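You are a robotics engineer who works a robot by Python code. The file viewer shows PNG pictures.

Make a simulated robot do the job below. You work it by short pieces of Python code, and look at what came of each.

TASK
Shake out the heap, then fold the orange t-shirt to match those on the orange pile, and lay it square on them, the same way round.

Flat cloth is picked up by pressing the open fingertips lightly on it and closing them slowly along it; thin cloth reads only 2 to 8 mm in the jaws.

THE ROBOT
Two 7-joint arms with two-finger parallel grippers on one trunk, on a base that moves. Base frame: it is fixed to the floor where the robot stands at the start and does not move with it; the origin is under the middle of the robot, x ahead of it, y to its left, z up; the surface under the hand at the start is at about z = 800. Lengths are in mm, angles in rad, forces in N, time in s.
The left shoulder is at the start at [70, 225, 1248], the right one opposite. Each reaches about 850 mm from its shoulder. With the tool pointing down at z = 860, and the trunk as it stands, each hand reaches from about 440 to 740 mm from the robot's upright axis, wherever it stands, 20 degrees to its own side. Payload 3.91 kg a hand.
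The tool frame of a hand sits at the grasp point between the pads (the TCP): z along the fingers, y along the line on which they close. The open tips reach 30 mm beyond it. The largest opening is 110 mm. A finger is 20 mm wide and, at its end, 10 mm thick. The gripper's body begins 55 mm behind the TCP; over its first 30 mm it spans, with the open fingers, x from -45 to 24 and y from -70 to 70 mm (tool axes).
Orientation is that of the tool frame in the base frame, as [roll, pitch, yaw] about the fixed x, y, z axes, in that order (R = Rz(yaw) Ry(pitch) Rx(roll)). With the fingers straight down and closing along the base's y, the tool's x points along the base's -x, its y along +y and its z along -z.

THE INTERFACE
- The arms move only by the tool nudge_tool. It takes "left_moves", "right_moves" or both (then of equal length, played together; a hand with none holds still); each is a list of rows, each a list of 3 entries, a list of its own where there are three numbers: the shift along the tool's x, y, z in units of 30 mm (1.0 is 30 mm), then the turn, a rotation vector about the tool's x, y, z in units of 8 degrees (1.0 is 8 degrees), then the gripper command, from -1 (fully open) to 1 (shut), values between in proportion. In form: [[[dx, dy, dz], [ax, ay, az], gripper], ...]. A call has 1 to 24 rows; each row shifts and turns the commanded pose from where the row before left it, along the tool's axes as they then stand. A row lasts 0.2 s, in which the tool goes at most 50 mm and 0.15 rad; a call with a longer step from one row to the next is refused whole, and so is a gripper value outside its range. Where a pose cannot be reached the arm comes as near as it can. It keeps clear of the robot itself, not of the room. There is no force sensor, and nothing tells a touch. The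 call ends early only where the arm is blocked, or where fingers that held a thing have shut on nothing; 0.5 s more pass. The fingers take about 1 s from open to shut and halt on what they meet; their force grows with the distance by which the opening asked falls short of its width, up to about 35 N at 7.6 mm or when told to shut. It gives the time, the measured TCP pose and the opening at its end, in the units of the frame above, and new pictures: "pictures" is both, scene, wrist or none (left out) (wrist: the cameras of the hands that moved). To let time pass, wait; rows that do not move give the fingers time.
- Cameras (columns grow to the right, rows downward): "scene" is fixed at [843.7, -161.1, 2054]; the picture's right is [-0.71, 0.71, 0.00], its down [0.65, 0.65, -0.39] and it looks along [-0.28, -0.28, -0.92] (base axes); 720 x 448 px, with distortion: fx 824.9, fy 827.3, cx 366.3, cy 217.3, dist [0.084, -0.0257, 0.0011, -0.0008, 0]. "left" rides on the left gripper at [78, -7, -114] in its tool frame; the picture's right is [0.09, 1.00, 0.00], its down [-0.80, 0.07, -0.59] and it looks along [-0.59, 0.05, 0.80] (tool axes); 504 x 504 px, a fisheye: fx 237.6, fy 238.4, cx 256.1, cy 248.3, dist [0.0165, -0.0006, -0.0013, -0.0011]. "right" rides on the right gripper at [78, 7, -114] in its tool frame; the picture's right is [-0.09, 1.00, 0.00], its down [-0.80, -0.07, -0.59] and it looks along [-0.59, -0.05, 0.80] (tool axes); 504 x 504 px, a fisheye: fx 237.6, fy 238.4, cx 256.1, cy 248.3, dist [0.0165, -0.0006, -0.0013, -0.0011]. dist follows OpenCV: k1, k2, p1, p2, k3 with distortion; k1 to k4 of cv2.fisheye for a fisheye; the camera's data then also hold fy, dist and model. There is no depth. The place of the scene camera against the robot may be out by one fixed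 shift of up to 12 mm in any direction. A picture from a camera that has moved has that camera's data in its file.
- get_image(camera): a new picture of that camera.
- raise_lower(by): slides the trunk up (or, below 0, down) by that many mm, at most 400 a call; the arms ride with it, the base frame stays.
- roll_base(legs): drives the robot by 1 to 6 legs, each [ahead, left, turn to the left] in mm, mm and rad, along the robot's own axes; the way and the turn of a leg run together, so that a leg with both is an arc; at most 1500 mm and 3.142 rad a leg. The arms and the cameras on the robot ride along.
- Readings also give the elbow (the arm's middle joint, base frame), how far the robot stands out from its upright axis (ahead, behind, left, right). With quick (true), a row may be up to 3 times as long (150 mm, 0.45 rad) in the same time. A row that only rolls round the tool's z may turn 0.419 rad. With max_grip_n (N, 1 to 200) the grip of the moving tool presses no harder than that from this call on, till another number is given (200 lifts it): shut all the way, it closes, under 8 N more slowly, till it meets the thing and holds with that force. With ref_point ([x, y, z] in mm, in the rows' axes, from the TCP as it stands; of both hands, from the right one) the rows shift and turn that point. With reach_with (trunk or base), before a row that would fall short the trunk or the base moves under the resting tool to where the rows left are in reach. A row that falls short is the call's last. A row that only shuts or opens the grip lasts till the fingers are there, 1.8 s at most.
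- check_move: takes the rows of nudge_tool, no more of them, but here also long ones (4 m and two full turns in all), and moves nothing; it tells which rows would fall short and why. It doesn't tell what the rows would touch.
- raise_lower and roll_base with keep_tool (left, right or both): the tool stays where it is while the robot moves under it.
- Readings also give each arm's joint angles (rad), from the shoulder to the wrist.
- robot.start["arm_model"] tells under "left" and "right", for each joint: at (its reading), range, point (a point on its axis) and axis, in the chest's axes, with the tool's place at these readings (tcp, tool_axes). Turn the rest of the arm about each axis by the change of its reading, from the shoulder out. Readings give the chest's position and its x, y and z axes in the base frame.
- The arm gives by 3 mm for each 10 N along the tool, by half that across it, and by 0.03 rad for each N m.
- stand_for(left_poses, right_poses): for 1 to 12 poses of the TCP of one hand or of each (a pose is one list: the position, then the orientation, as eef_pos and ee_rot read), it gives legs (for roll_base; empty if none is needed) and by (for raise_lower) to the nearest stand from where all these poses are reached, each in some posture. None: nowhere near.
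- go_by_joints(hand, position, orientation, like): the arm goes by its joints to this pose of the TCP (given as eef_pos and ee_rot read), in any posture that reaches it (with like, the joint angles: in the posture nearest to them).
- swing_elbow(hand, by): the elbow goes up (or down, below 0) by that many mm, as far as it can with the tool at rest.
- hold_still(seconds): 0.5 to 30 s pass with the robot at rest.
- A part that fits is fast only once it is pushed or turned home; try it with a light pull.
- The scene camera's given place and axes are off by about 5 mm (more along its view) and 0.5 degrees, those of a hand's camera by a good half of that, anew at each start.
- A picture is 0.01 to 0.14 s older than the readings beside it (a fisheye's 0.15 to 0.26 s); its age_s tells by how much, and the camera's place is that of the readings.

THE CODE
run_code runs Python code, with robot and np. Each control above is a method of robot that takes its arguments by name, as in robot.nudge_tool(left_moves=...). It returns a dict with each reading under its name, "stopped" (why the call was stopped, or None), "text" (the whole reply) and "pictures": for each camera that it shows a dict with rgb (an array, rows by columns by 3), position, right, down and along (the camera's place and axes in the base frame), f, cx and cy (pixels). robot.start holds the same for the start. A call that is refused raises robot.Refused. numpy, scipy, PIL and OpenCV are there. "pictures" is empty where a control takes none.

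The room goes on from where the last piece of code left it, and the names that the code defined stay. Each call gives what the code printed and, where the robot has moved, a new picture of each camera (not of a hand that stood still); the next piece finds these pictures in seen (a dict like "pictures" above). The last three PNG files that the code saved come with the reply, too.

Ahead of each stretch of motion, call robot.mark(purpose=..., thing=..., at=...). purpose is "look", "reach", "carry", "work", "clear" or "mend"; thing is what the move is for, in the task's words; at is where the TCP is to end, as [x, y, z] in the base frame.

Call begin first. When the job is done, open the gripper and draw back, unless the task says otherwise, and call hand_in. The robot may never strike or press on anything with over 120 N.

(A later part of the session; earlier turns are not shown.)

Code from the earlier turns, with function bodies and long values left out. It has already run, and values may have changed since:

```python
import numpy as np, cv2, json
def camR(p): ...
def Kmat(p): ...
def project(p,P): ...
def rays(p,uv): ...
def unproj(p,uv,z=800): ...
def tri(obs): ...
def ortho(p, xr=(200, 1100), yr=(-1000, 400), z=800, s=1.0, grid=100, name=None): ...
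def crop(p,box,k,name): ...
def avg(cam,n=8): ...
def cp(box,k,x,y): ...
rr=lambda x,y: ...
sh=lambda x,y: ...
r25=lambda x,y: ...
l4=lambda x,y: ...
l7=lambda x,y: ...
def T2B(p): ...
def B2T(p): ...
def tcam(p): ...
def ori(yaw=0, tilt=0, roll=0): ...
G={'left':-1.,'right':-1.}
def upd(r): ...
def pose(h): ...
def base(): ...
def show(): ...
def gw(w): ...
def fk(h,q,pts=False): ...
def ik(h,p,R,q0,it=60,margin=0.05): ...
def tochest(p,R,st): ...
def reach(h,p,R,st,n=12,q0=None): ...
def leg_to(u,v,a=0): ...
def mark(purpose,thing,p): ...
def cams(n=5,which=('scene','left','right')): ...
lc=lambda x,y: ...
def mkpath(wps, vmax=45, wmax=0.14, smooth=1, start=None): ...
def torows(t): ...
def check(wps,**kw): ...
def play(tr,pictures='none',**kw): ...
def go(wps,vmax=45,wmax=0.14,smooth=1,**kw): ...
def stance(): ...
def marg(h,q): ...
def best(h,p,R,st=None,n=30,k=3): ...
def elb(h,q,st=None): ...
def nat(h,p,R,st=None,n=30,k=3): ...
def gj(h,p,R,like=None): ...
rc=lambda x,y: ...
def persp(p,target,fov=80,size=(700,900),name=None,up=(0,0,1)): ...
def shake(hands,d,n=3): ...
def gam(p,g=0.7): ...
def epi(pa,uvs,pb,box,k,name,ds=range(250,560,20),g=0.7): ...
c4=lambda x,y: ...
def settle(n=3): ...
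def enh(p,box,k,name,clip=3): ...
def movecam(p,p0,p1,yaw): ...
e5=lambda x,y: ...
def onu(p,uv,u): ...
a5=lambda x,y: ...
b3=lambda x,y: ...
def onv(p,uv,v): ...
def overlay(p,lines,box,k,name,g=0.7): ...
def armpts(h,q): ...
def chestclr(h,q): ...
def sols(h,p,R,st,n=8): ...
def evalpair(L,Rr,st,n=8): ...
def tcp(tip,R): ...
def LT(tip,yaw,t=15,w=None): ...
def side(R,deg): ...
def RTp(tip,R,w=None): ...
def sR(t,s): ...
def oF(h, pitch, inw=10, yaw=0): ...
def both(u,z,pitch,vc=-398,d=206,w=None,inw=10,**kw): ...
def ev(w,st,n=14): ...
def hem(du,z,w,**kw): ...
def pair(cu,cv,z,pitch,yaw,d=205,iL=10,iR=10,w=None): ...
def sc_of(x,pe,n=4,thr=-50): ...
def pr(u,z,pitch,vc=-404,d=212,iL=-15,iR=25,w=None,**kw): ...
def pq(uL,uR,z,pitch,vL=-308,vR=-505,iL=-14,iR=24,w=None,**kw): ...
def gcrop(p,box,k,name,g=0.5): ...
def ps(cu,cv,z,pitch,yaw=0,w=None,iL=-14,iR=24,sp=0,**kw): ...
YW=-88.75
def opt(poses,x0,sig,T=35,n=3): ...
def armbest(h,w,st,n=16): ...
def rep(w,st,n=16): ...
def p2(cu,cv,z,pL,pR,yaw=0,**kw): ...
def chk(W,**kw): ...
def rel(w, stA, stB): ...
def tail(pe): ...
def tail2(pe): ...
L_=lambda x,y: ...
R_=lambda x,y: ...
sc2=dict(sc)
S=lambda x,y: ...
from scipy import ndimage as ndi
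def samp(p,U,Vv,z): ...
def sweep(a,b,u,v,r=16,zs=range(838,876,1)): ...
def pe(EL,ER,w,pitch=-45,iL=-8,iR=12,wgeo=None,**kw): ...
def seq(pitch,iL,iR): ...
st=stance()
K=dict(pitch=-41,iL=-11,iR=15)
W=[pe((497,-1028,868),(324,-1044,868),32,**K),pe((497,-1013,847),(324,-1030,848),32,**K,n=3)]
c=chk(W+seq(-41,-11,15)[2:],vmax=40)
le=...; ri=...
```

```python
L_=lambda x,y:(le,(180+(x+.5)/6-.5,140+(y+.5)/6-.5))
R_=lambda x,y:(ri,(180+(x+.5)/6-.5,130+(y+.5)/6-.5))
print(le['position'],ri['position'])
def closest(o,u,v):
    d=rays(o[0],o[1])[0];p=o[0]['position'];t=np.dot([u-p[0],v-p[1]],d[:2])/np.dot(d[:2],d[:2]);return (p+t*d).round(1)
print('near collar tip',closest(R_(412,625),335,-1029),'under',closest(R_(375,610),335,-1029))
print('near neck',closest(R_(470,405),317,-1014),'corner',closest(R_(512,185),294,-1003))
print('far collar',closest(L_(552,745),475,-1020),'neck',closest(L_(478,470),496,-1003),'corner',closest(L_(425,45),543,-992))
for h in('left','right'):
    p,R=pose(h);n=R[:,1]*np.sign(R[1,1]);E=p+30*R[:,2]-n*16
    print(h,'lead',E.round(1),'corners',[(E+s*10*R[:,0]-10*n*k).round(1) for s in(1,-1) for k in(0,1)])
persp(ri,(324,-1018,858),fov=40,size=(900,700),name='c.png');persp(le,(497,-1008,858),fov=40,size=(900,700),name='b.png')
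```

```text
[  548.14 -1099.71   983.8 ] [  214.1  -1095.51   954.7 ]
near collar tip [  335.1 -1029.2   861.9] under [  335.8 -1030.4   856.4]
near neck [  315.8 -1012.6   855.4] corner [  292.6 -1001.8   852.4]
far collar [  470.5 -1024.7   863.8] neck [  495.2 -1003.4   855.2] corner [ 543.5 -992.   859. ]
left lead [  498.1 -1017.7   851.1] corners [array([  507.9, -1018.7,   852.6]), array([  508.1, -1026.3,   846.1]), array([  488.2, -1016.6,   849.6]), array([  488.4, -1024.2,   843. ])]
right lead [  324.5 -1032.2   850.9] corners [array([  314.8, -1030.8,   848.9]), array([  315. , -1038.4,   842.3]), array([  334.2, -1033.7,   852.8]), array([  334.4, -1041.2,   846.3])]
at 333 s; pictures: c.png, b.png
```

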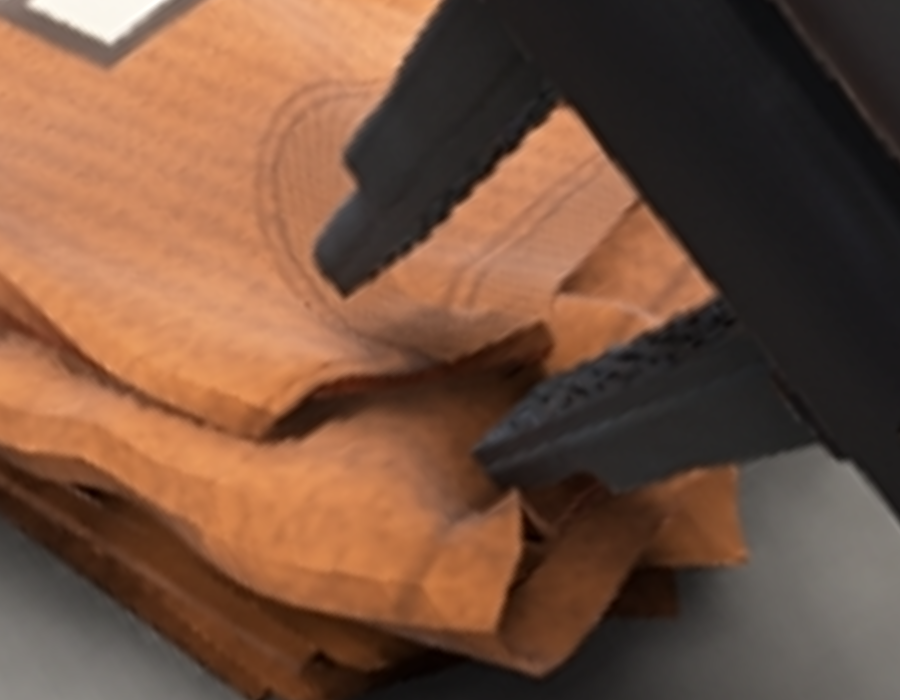

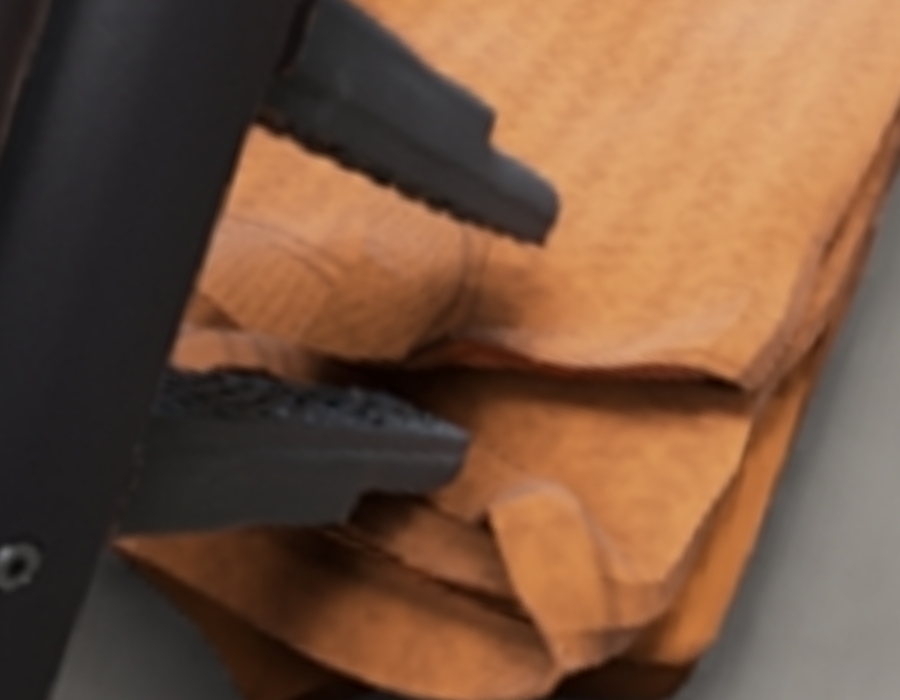

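```python
start={h:(W[-1][h][0],W[-1][h][1],G[h]) for h in('left','right')}
K=dict(pitch=-25,iL=-7,iR=9)
W2=[pe((494,-1016,852),(324,-1031,852),32,pitch=-33,iL=-9,iR=12,n=2),pe((492,-1012,850.5),(324,-1026,850),32,**K,n=2),pe((492,-999,850),(324,-1012,849.5),32,**K,n=3)]
c=chk(W2+[pe((492,-1040,866),(324,-1050,866),4,**K),pe((492,-1075,890),(324,-1085,890),30,**K)],vmax=40);print(c)
if 'fall short' not in c[1]:
    mark('mend','shoulders of the orange t-shirt',W2[-1]['left'][0])
    play(mkpath(W2,vmax=15,wmax=0.1,smooth=0,start=start))
    settle();show()
    sc,le,ri=cams(6)
    persp(ri,(324,-1015,858),fov=40,size=(900,700),name='c.png');persp(le,(492,-1004,858),fov=40,size=(900,700),name='b.png');gcrop(sc,(0,0,200,125),7,'a.png',0.7)
```

```text
(10, 'every row is in reach')
left 7 rows; err [0.6 0.5 0.1] 0.004 w 32.3
right 7 rows; err [ 0.6 -0.3 -0.4] 0.008 w 31.5
left [ 488.9 -996.7  883.8] z [ 0.11  0.42 -0.9 ] y [ 0.02 -0.91 -0.42] w 32.3 q [ 0.46  0.23 -0.31  1.07 -0.05 -1.76 -2.15] elb [ 257. -784. 1113.]
right [  319.9 -1010.5   882.7] z [ 0.14  0.42 -0.9 ] y [-0.02  0.91  0.42] w 31.5 q [ 1.27 -0.2  -2.09  0.94 -0.71  0.34  2.05] elb [   33. -1177.  1271.]
base [-100.9 -825.   -45.8] chest z 1366.7 clock 335.8 stopped None
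at 336 s; pictures: scene, right, left, c.png, b.png, a.png
```

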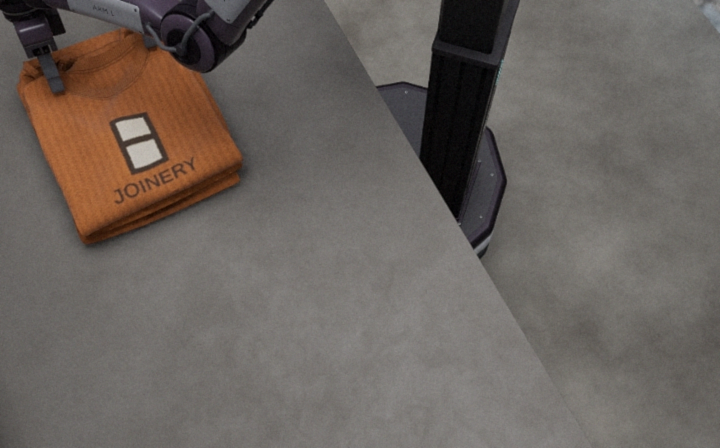

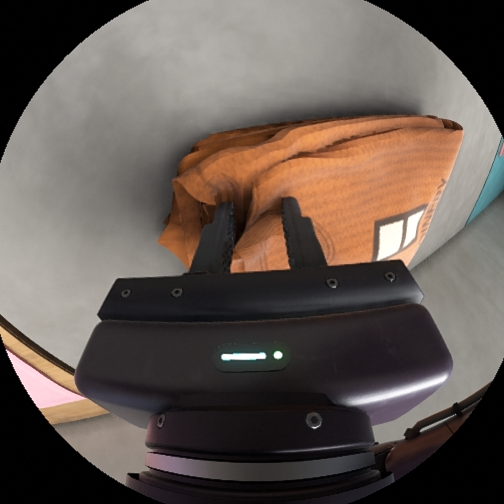

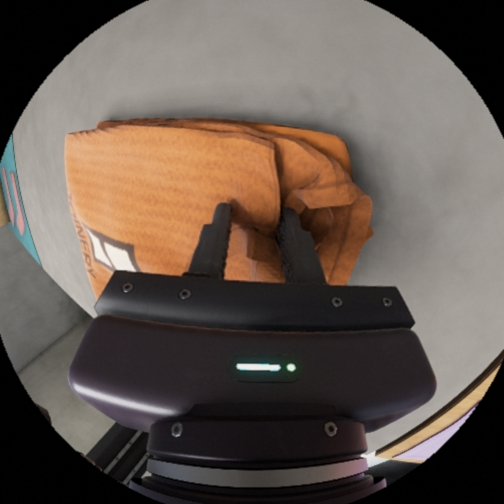

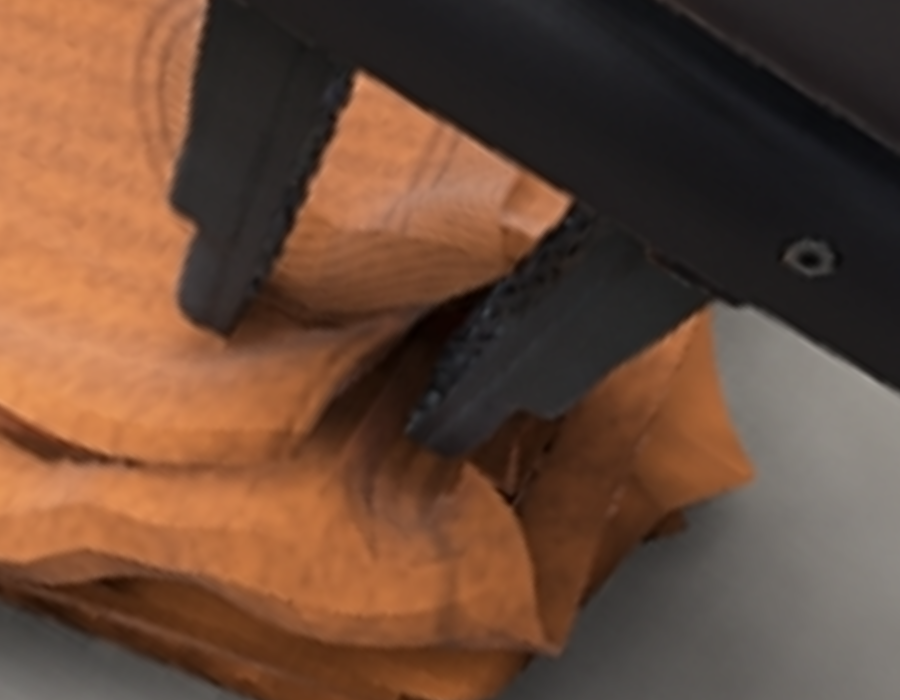

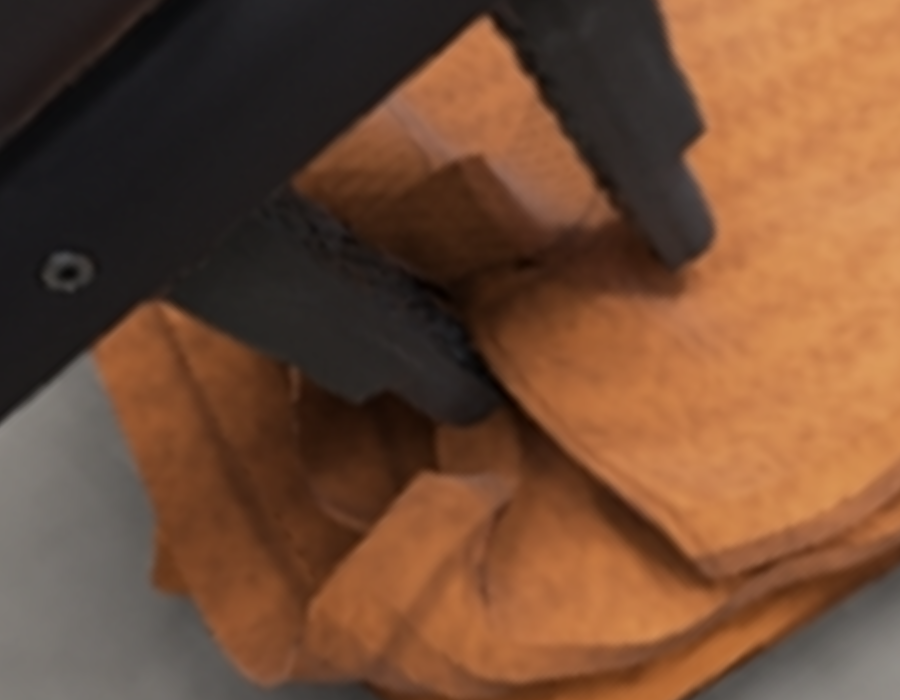

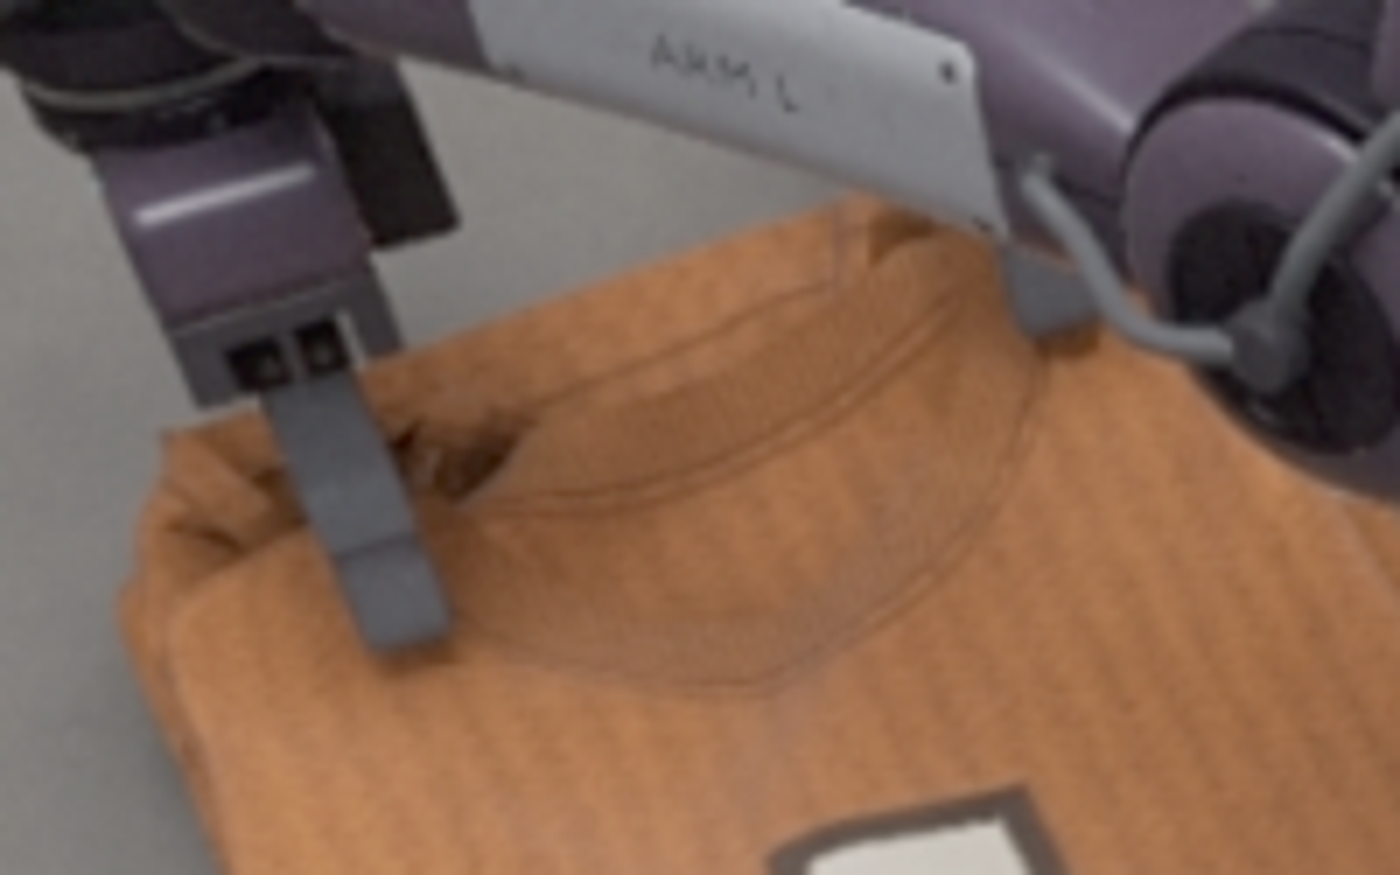

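```python
K=dict(pitch=-25,iL=-7,iR=9)
W3=[pe((492,-999,851.5),(324,-1011,851),25,wgeo=32,**K),pe((492,-999,853),(324,-1010,852.5),18,wgeo=25,**K),pe((492,-999,854.5),(324,-1009,853.5),11,wgeo=18,**K),
    pe((492,-999,855.5),(324,-1009,854.5),0,wgeo=11,**K),pe((492,-999,856),(324,-1009,855),0,wgeo=4,**K),pe((492,-999,856),(324,-1009,855),0,wgeo=4,**K,n=2),
    pe((492,-1006,874),(324,-1015,873),0,wgeo=4,pitch=-32,iL=-7,iR=9,n=3)]
play(mkpath(W3,vmax=15,wmax=0.1,smooth=0))
settle();show()
sc,le,ri=cams(6)
persp(ri,(324,-1015,862),fov=50,size=(900,700),name='c.png');persp(le,(492,-1004,862),fov=50,size=(900,700),name='b.png');gcrop(sc,(0,0,200,125),7,'a.png',0.7)
```

```text
left 10 rows; err [ 0.2  0.3 -1.3] 0.006 w 4.2
right 10 rows; err [-0.3  0.1 -1. ] 0.007 w 6.5
left [  488.9 -1019.9   899. ] z [ 0.11  0.53 -0.84] y [ 0.01 -0.85 -0.53] w 4.2 q [ 0.61  0.18 -0.43  0.89 -0.06 -1.83 -2.11] elb [ 272. -821. 1135.]
right [  319.3 -1029.    898.2] z [ 0.15  0.52 -0.84] y [-0.02  0.85  0.53] w 6.5 q [ 1.27 -0.12 -2.04  0.94 -0.69  0.46  2.01] elb [   21. -1197.  1271.]
base [-101.  -825.1  -45.8] chest z 1366.7 clock 338.4 stopped None
at 338 s; pictures: scene, right, left, c.png, b.png, a.png
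```

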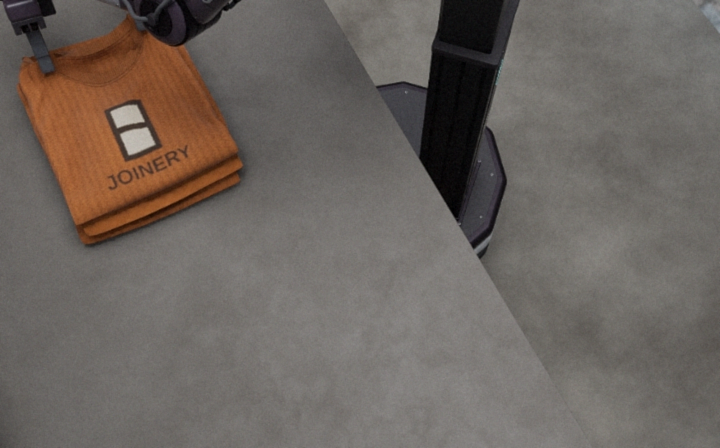

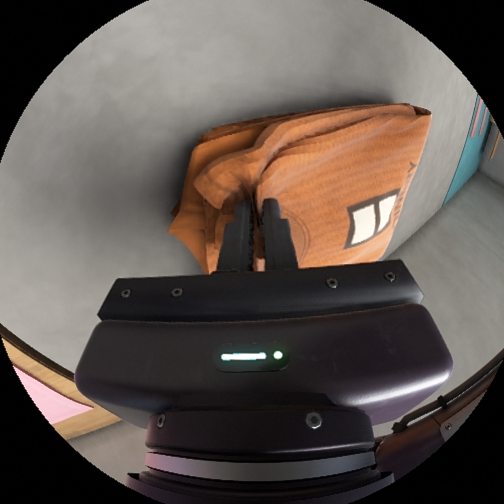

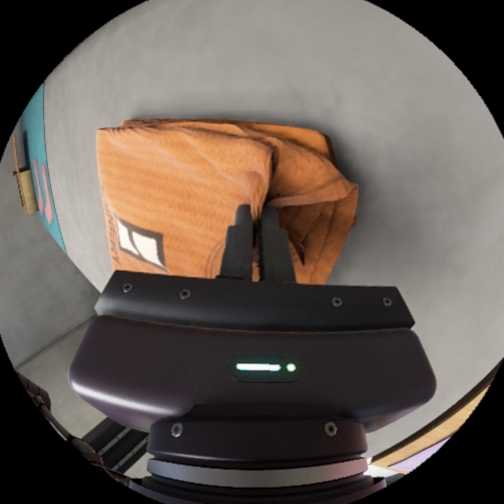

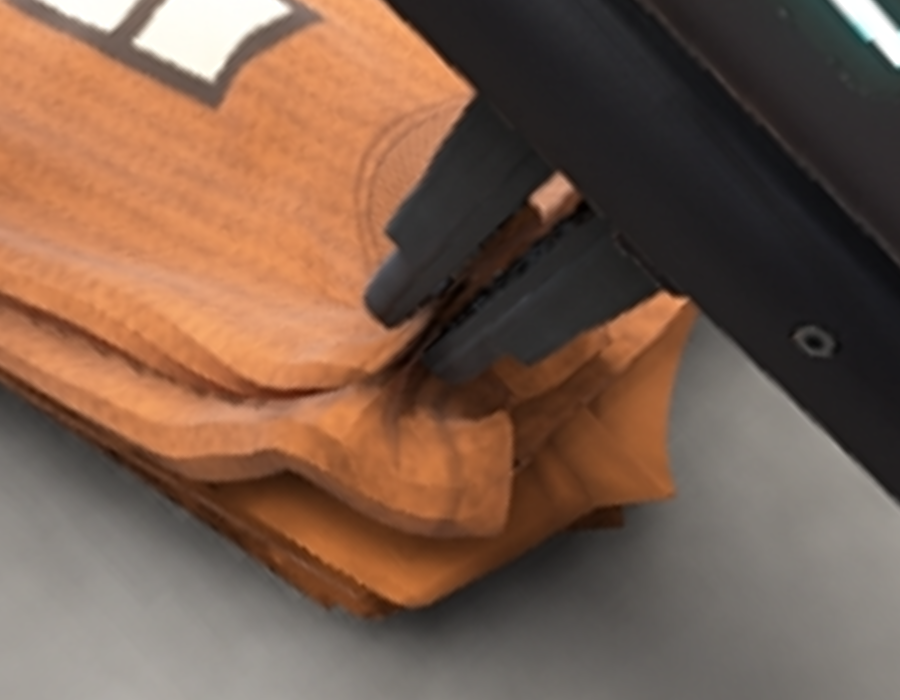

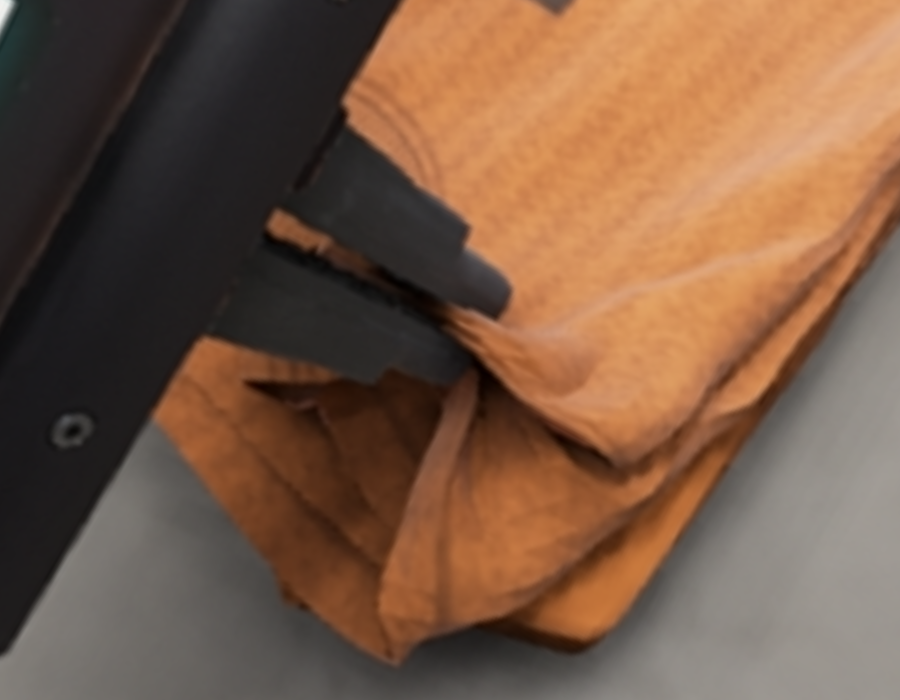

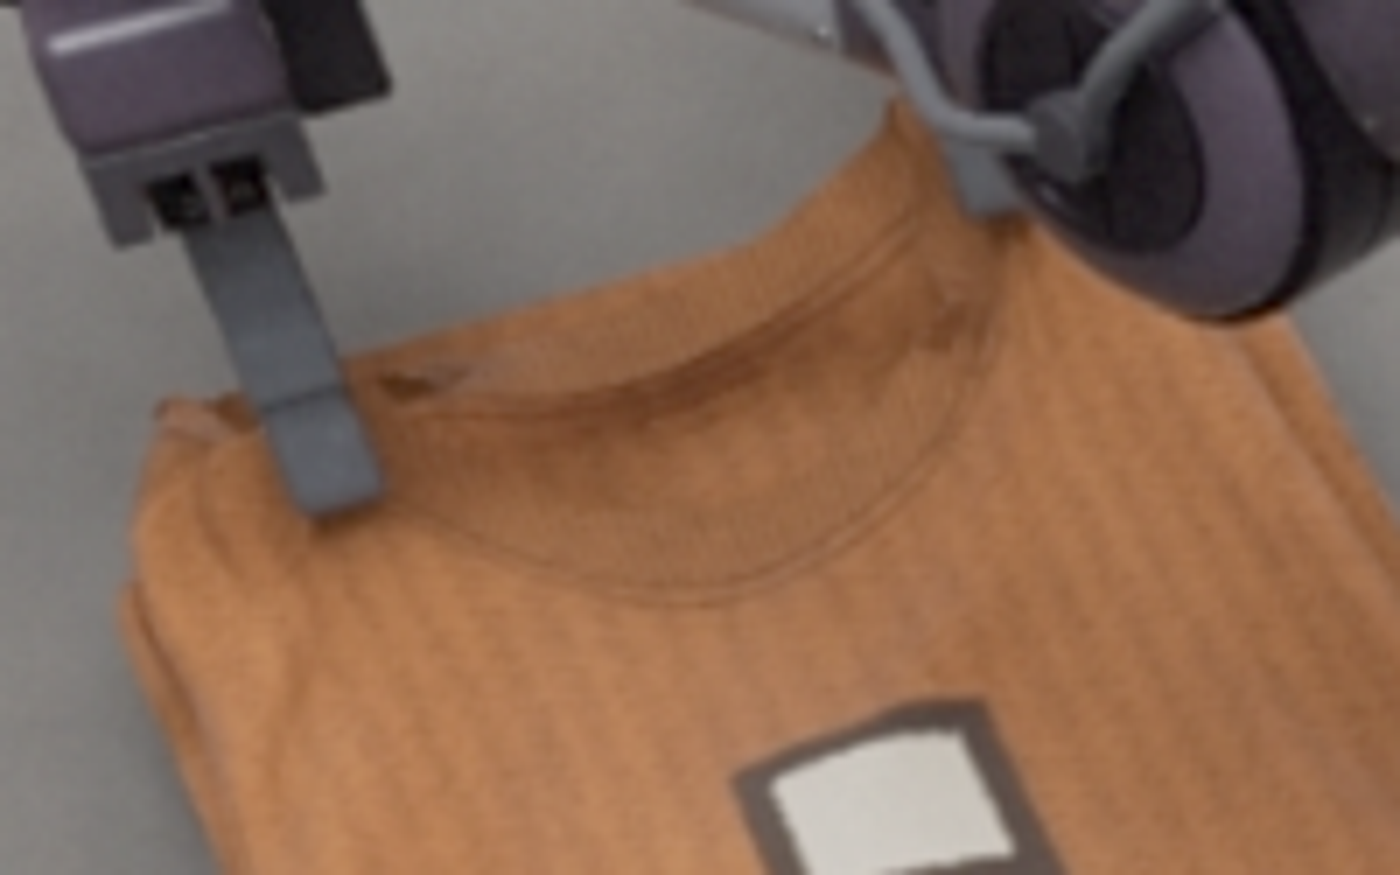

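```python
ortho(sc,(200,620),(-1120,-620),z=850,s=2,grid=50,name='o1.png')
ortho(le,(200,620),(-1120,-620),z=850,s=2,grid=50,name='o2.png')
ortho(ri,(200,620),(-1120,-620),z=850,s=2,grid=50,name='o3.png')
```

```text
at 338 s; pictures: o1.png, o2.png, o3.png
```

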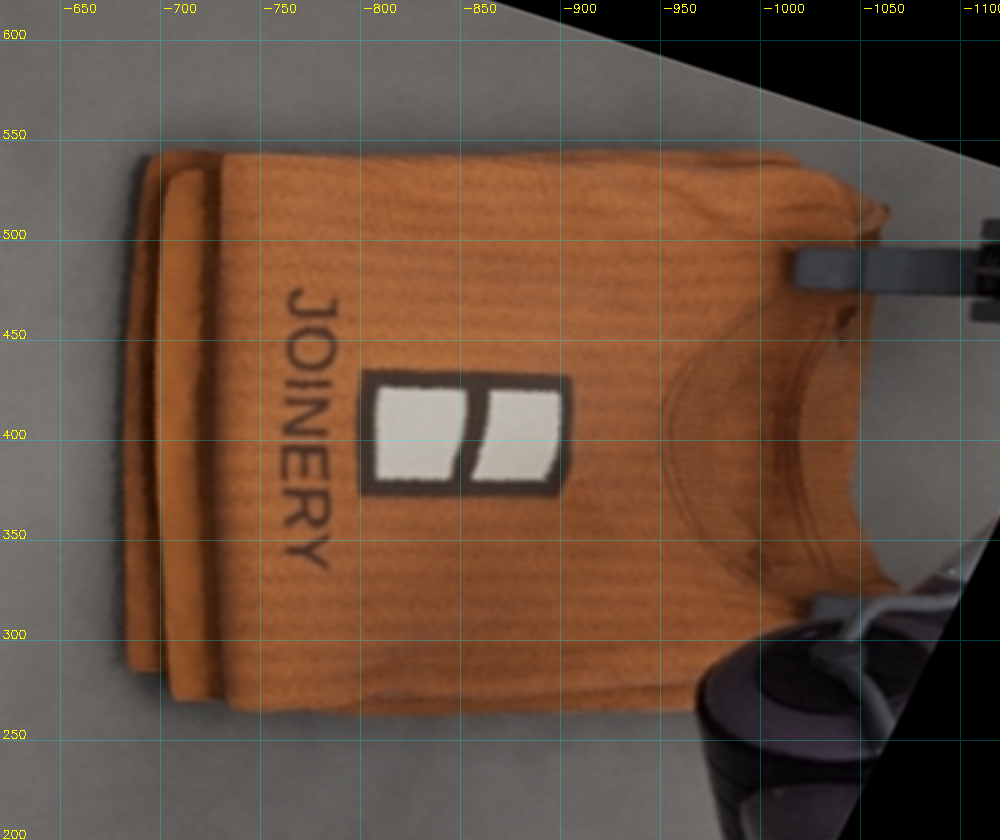

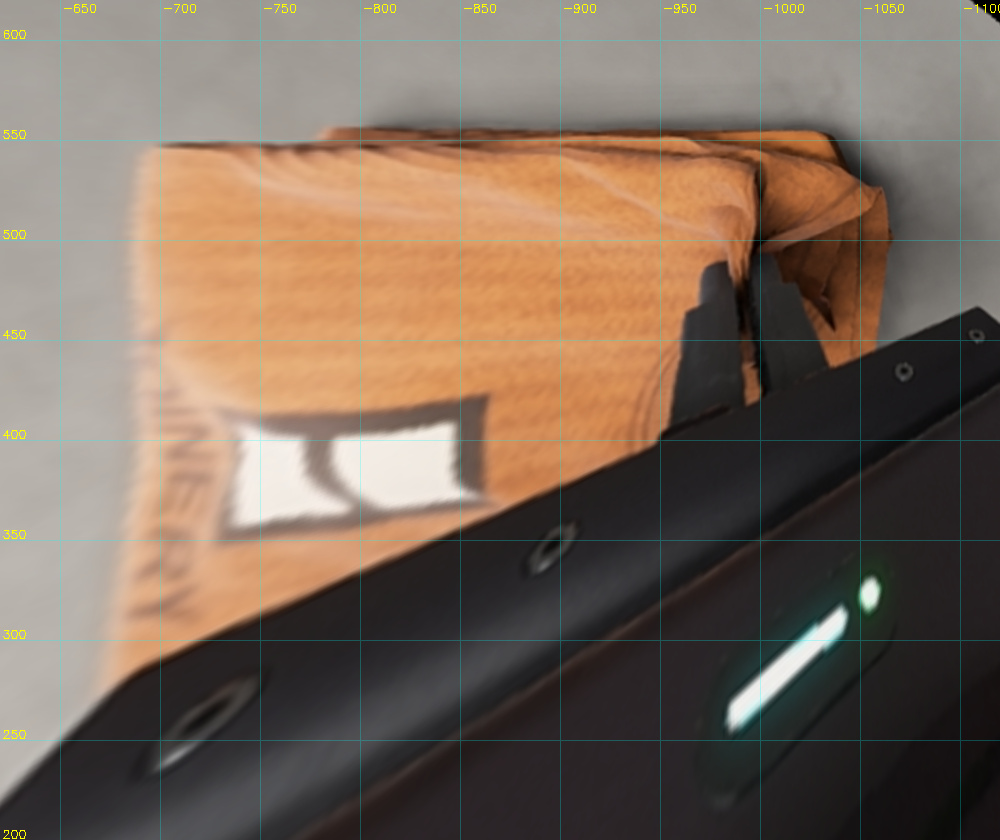

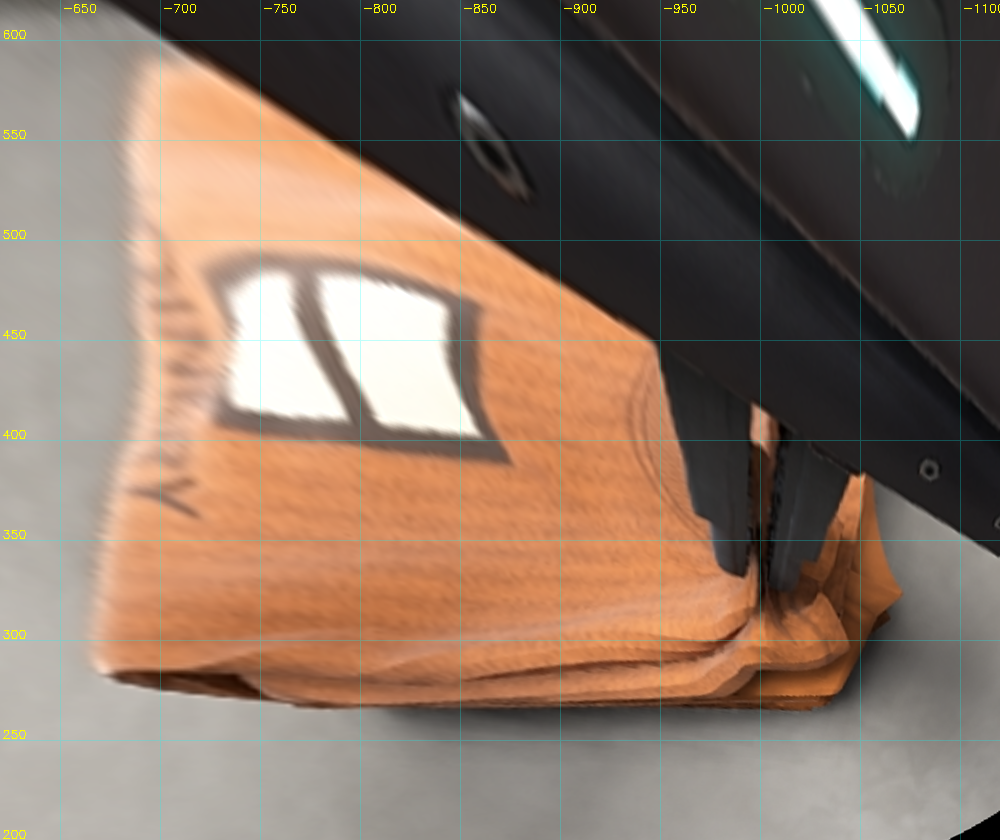

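```python
K=dict(pitch=-38,iL=-9,iR=11)
W4=[pe((493,-1019,866),(324,-1025,866),0,wgeo=4,**K,n=3)]
X=[pe((493,-1019,866),(324,-1025,866),28,wgeo=4,**K,n=2),pe((493,-1020,866),(324,-1026,866),28,wgeo=4,**K,n=1),pe((493,-1048,876),(322,-1056,876),32,wgeo=4,pitch=-35,iL=-10,iR=13,n=3),
   pe((490,-1064,925),(315,-1074,925),36,wgeo=4,pitch=-26,iL=-13,iR=18,n=3)]
c=chk(W4+X,vmax=25);print(c)
if 'fall short' not in c[1]:
    mark('mend','shoulders of the orange t-shirt',W4[-1]['left'][0])
    go(W4,vmax=10,smooth=0)
    mark('clear','folded orange t-shirt',X[-1]['left'][0])
    go(X,vmax=25,smooth=1)
    settle();show()
    sc,le,ri=cams(6)
    ortho(sc,(200,620),(-1120,-620),z=850,s=2,grid=50,name='o1.png')
    ortho(le,(200,620),(-1120,-620),z=850,s=2,grid=50,name='o2.png')
    ortho(ri,(200,620),(-1120,-620),z=850,s=2,grid=50,name='o3.png')
```

```text
(12, 'every row is in reach')
left 3 rows; err [ 0.3 -0.8 -0.2] 0.011 w 4.2
right 3 rows; err [ 0.4 -0.7 -0.3] 0.005 w 6.5
left 9 rows; err [0.4 0.2 0.1] 0.007 w 36.1
right 9 rows; err [-0.5 -0.3  0.5] 0.004 w 34.2
left [  483.9 -1075.    952.2] z [ 0.21  0.43 -0.88] y [ 0.02 -0.9  -0.44] w 36.1 q [ 0.66  0.15 -0.46  1.01 -0.07 -1.86 -2.06] elb [ 273. -835. 1142.]
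right [  305.5 -1085.2   952. ] z [ 0.3   0.42 -0.86] y [-0.02  0.9   0.44] w 34.2 q [ 1.4   0.15 -1.96  1.32 -0.66  0.22  2.04] elb [  -29. -1263.  1308.]
base [-100.9 -825.   -45.8] chest z 1367.3 clock 342.0 stopped None
at 342 s; pictures: scene, right, left, o1.png, o2.png, o3.png
```

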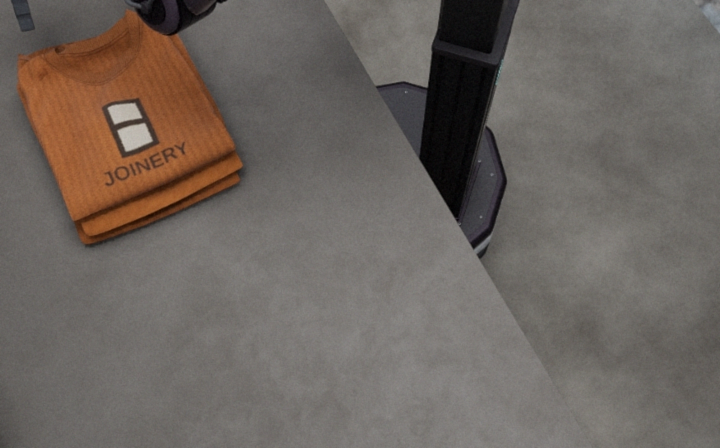

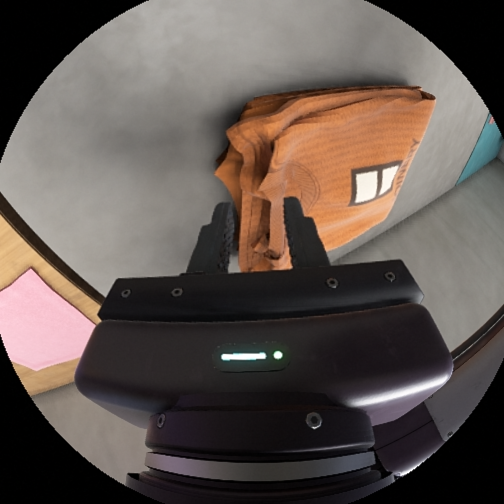

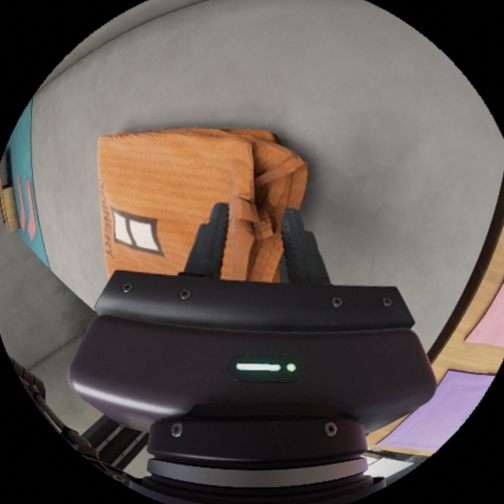

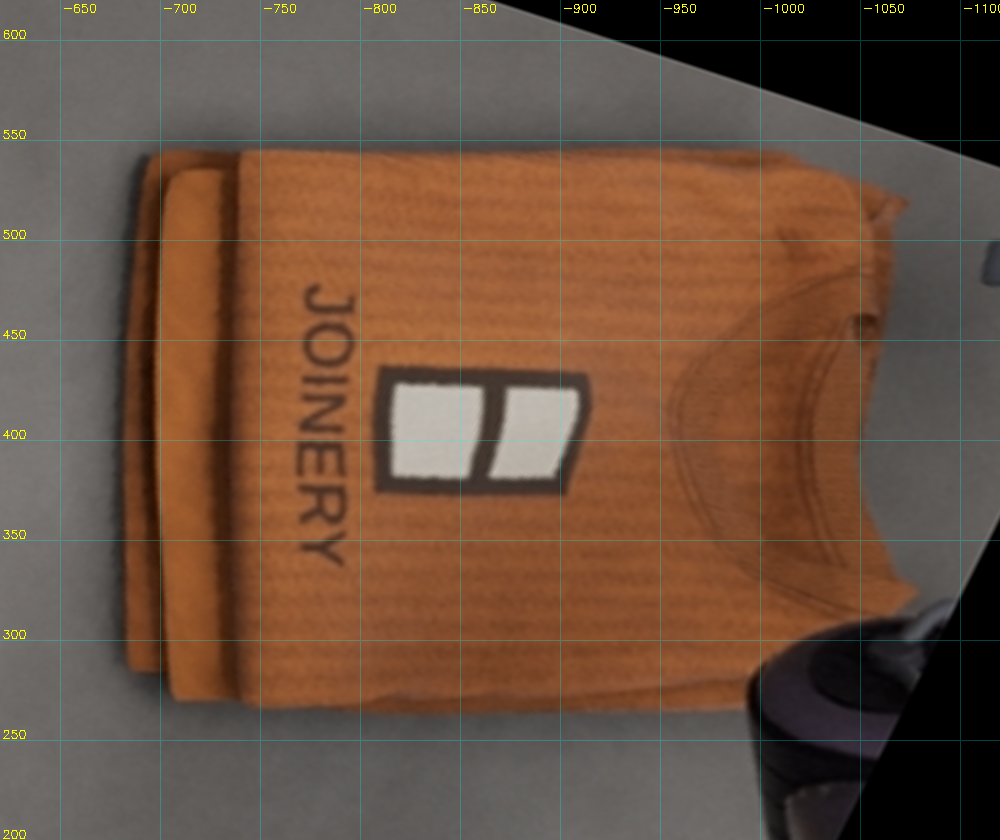

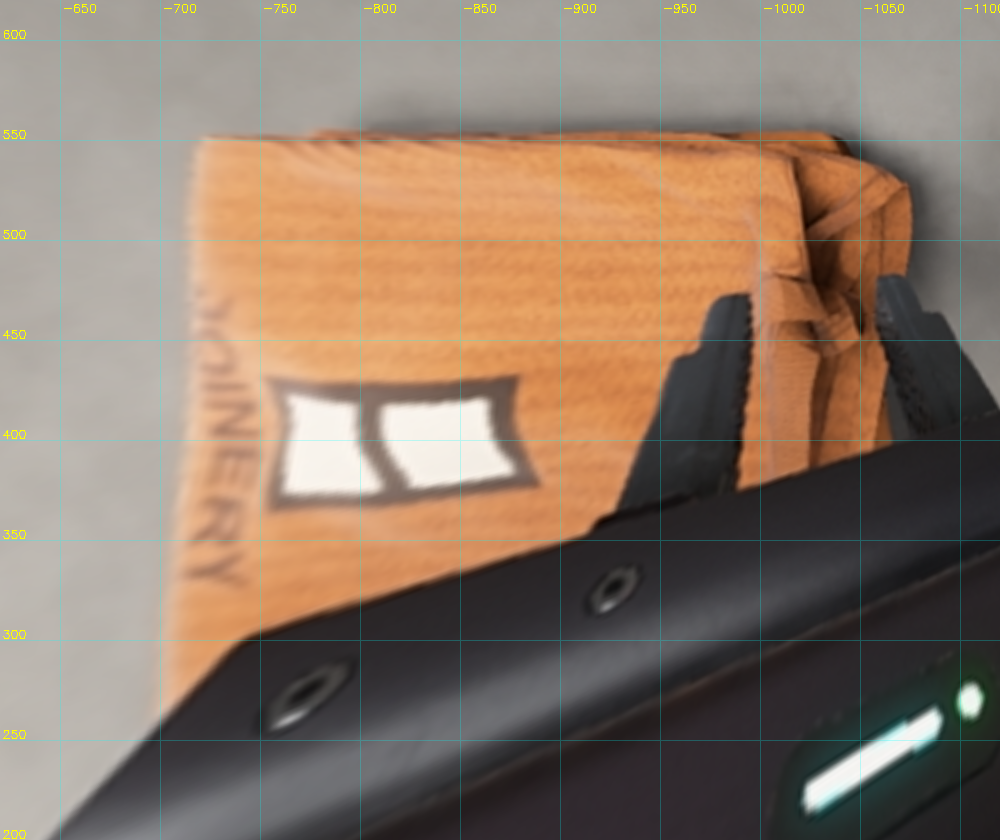

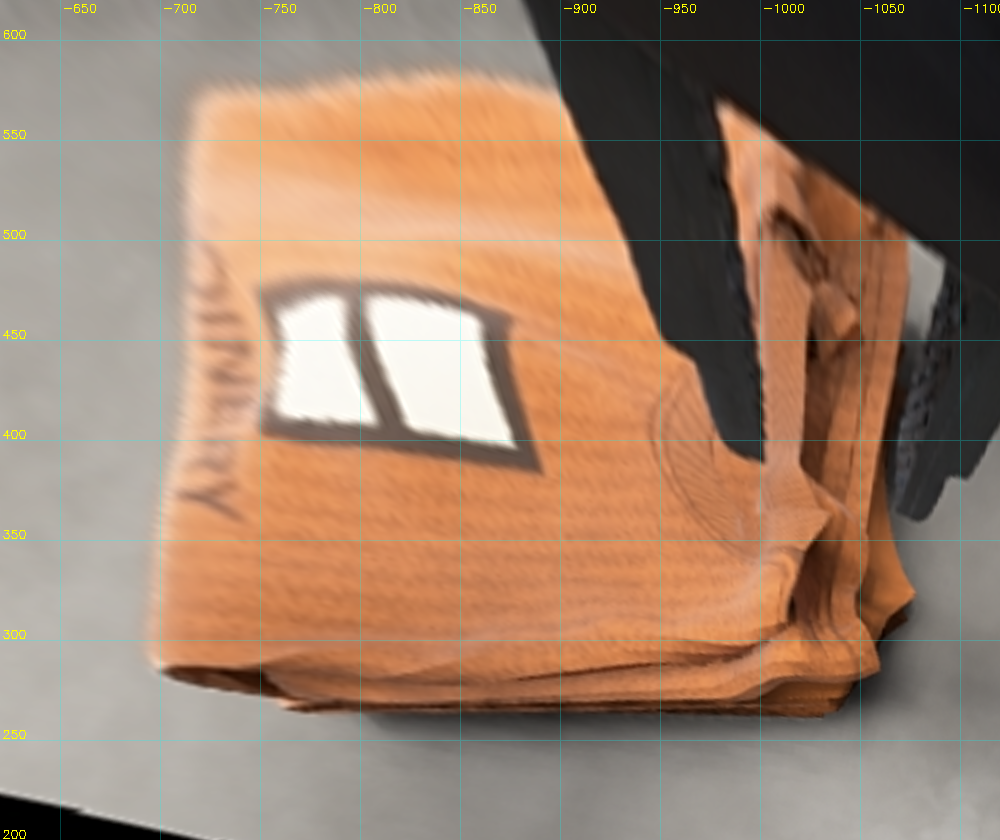

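```python
sc,le,ri=cams(10)
gcrop(sc,(0,0,200,125),7,'a.png',0.7)
gcrop(le,(200,120,330,285),7,'b.png',0.8)
gcrop(ri,(200,85,340,275),6,'c.png',0.8)
print(le['position'],ri['position'])
```

```text
[  536.81 -1122.75  1069.4 ] [  197.6  -1117.44  1030.2 ]
at 342 s; pictures: a.png, b.png, c.png
```

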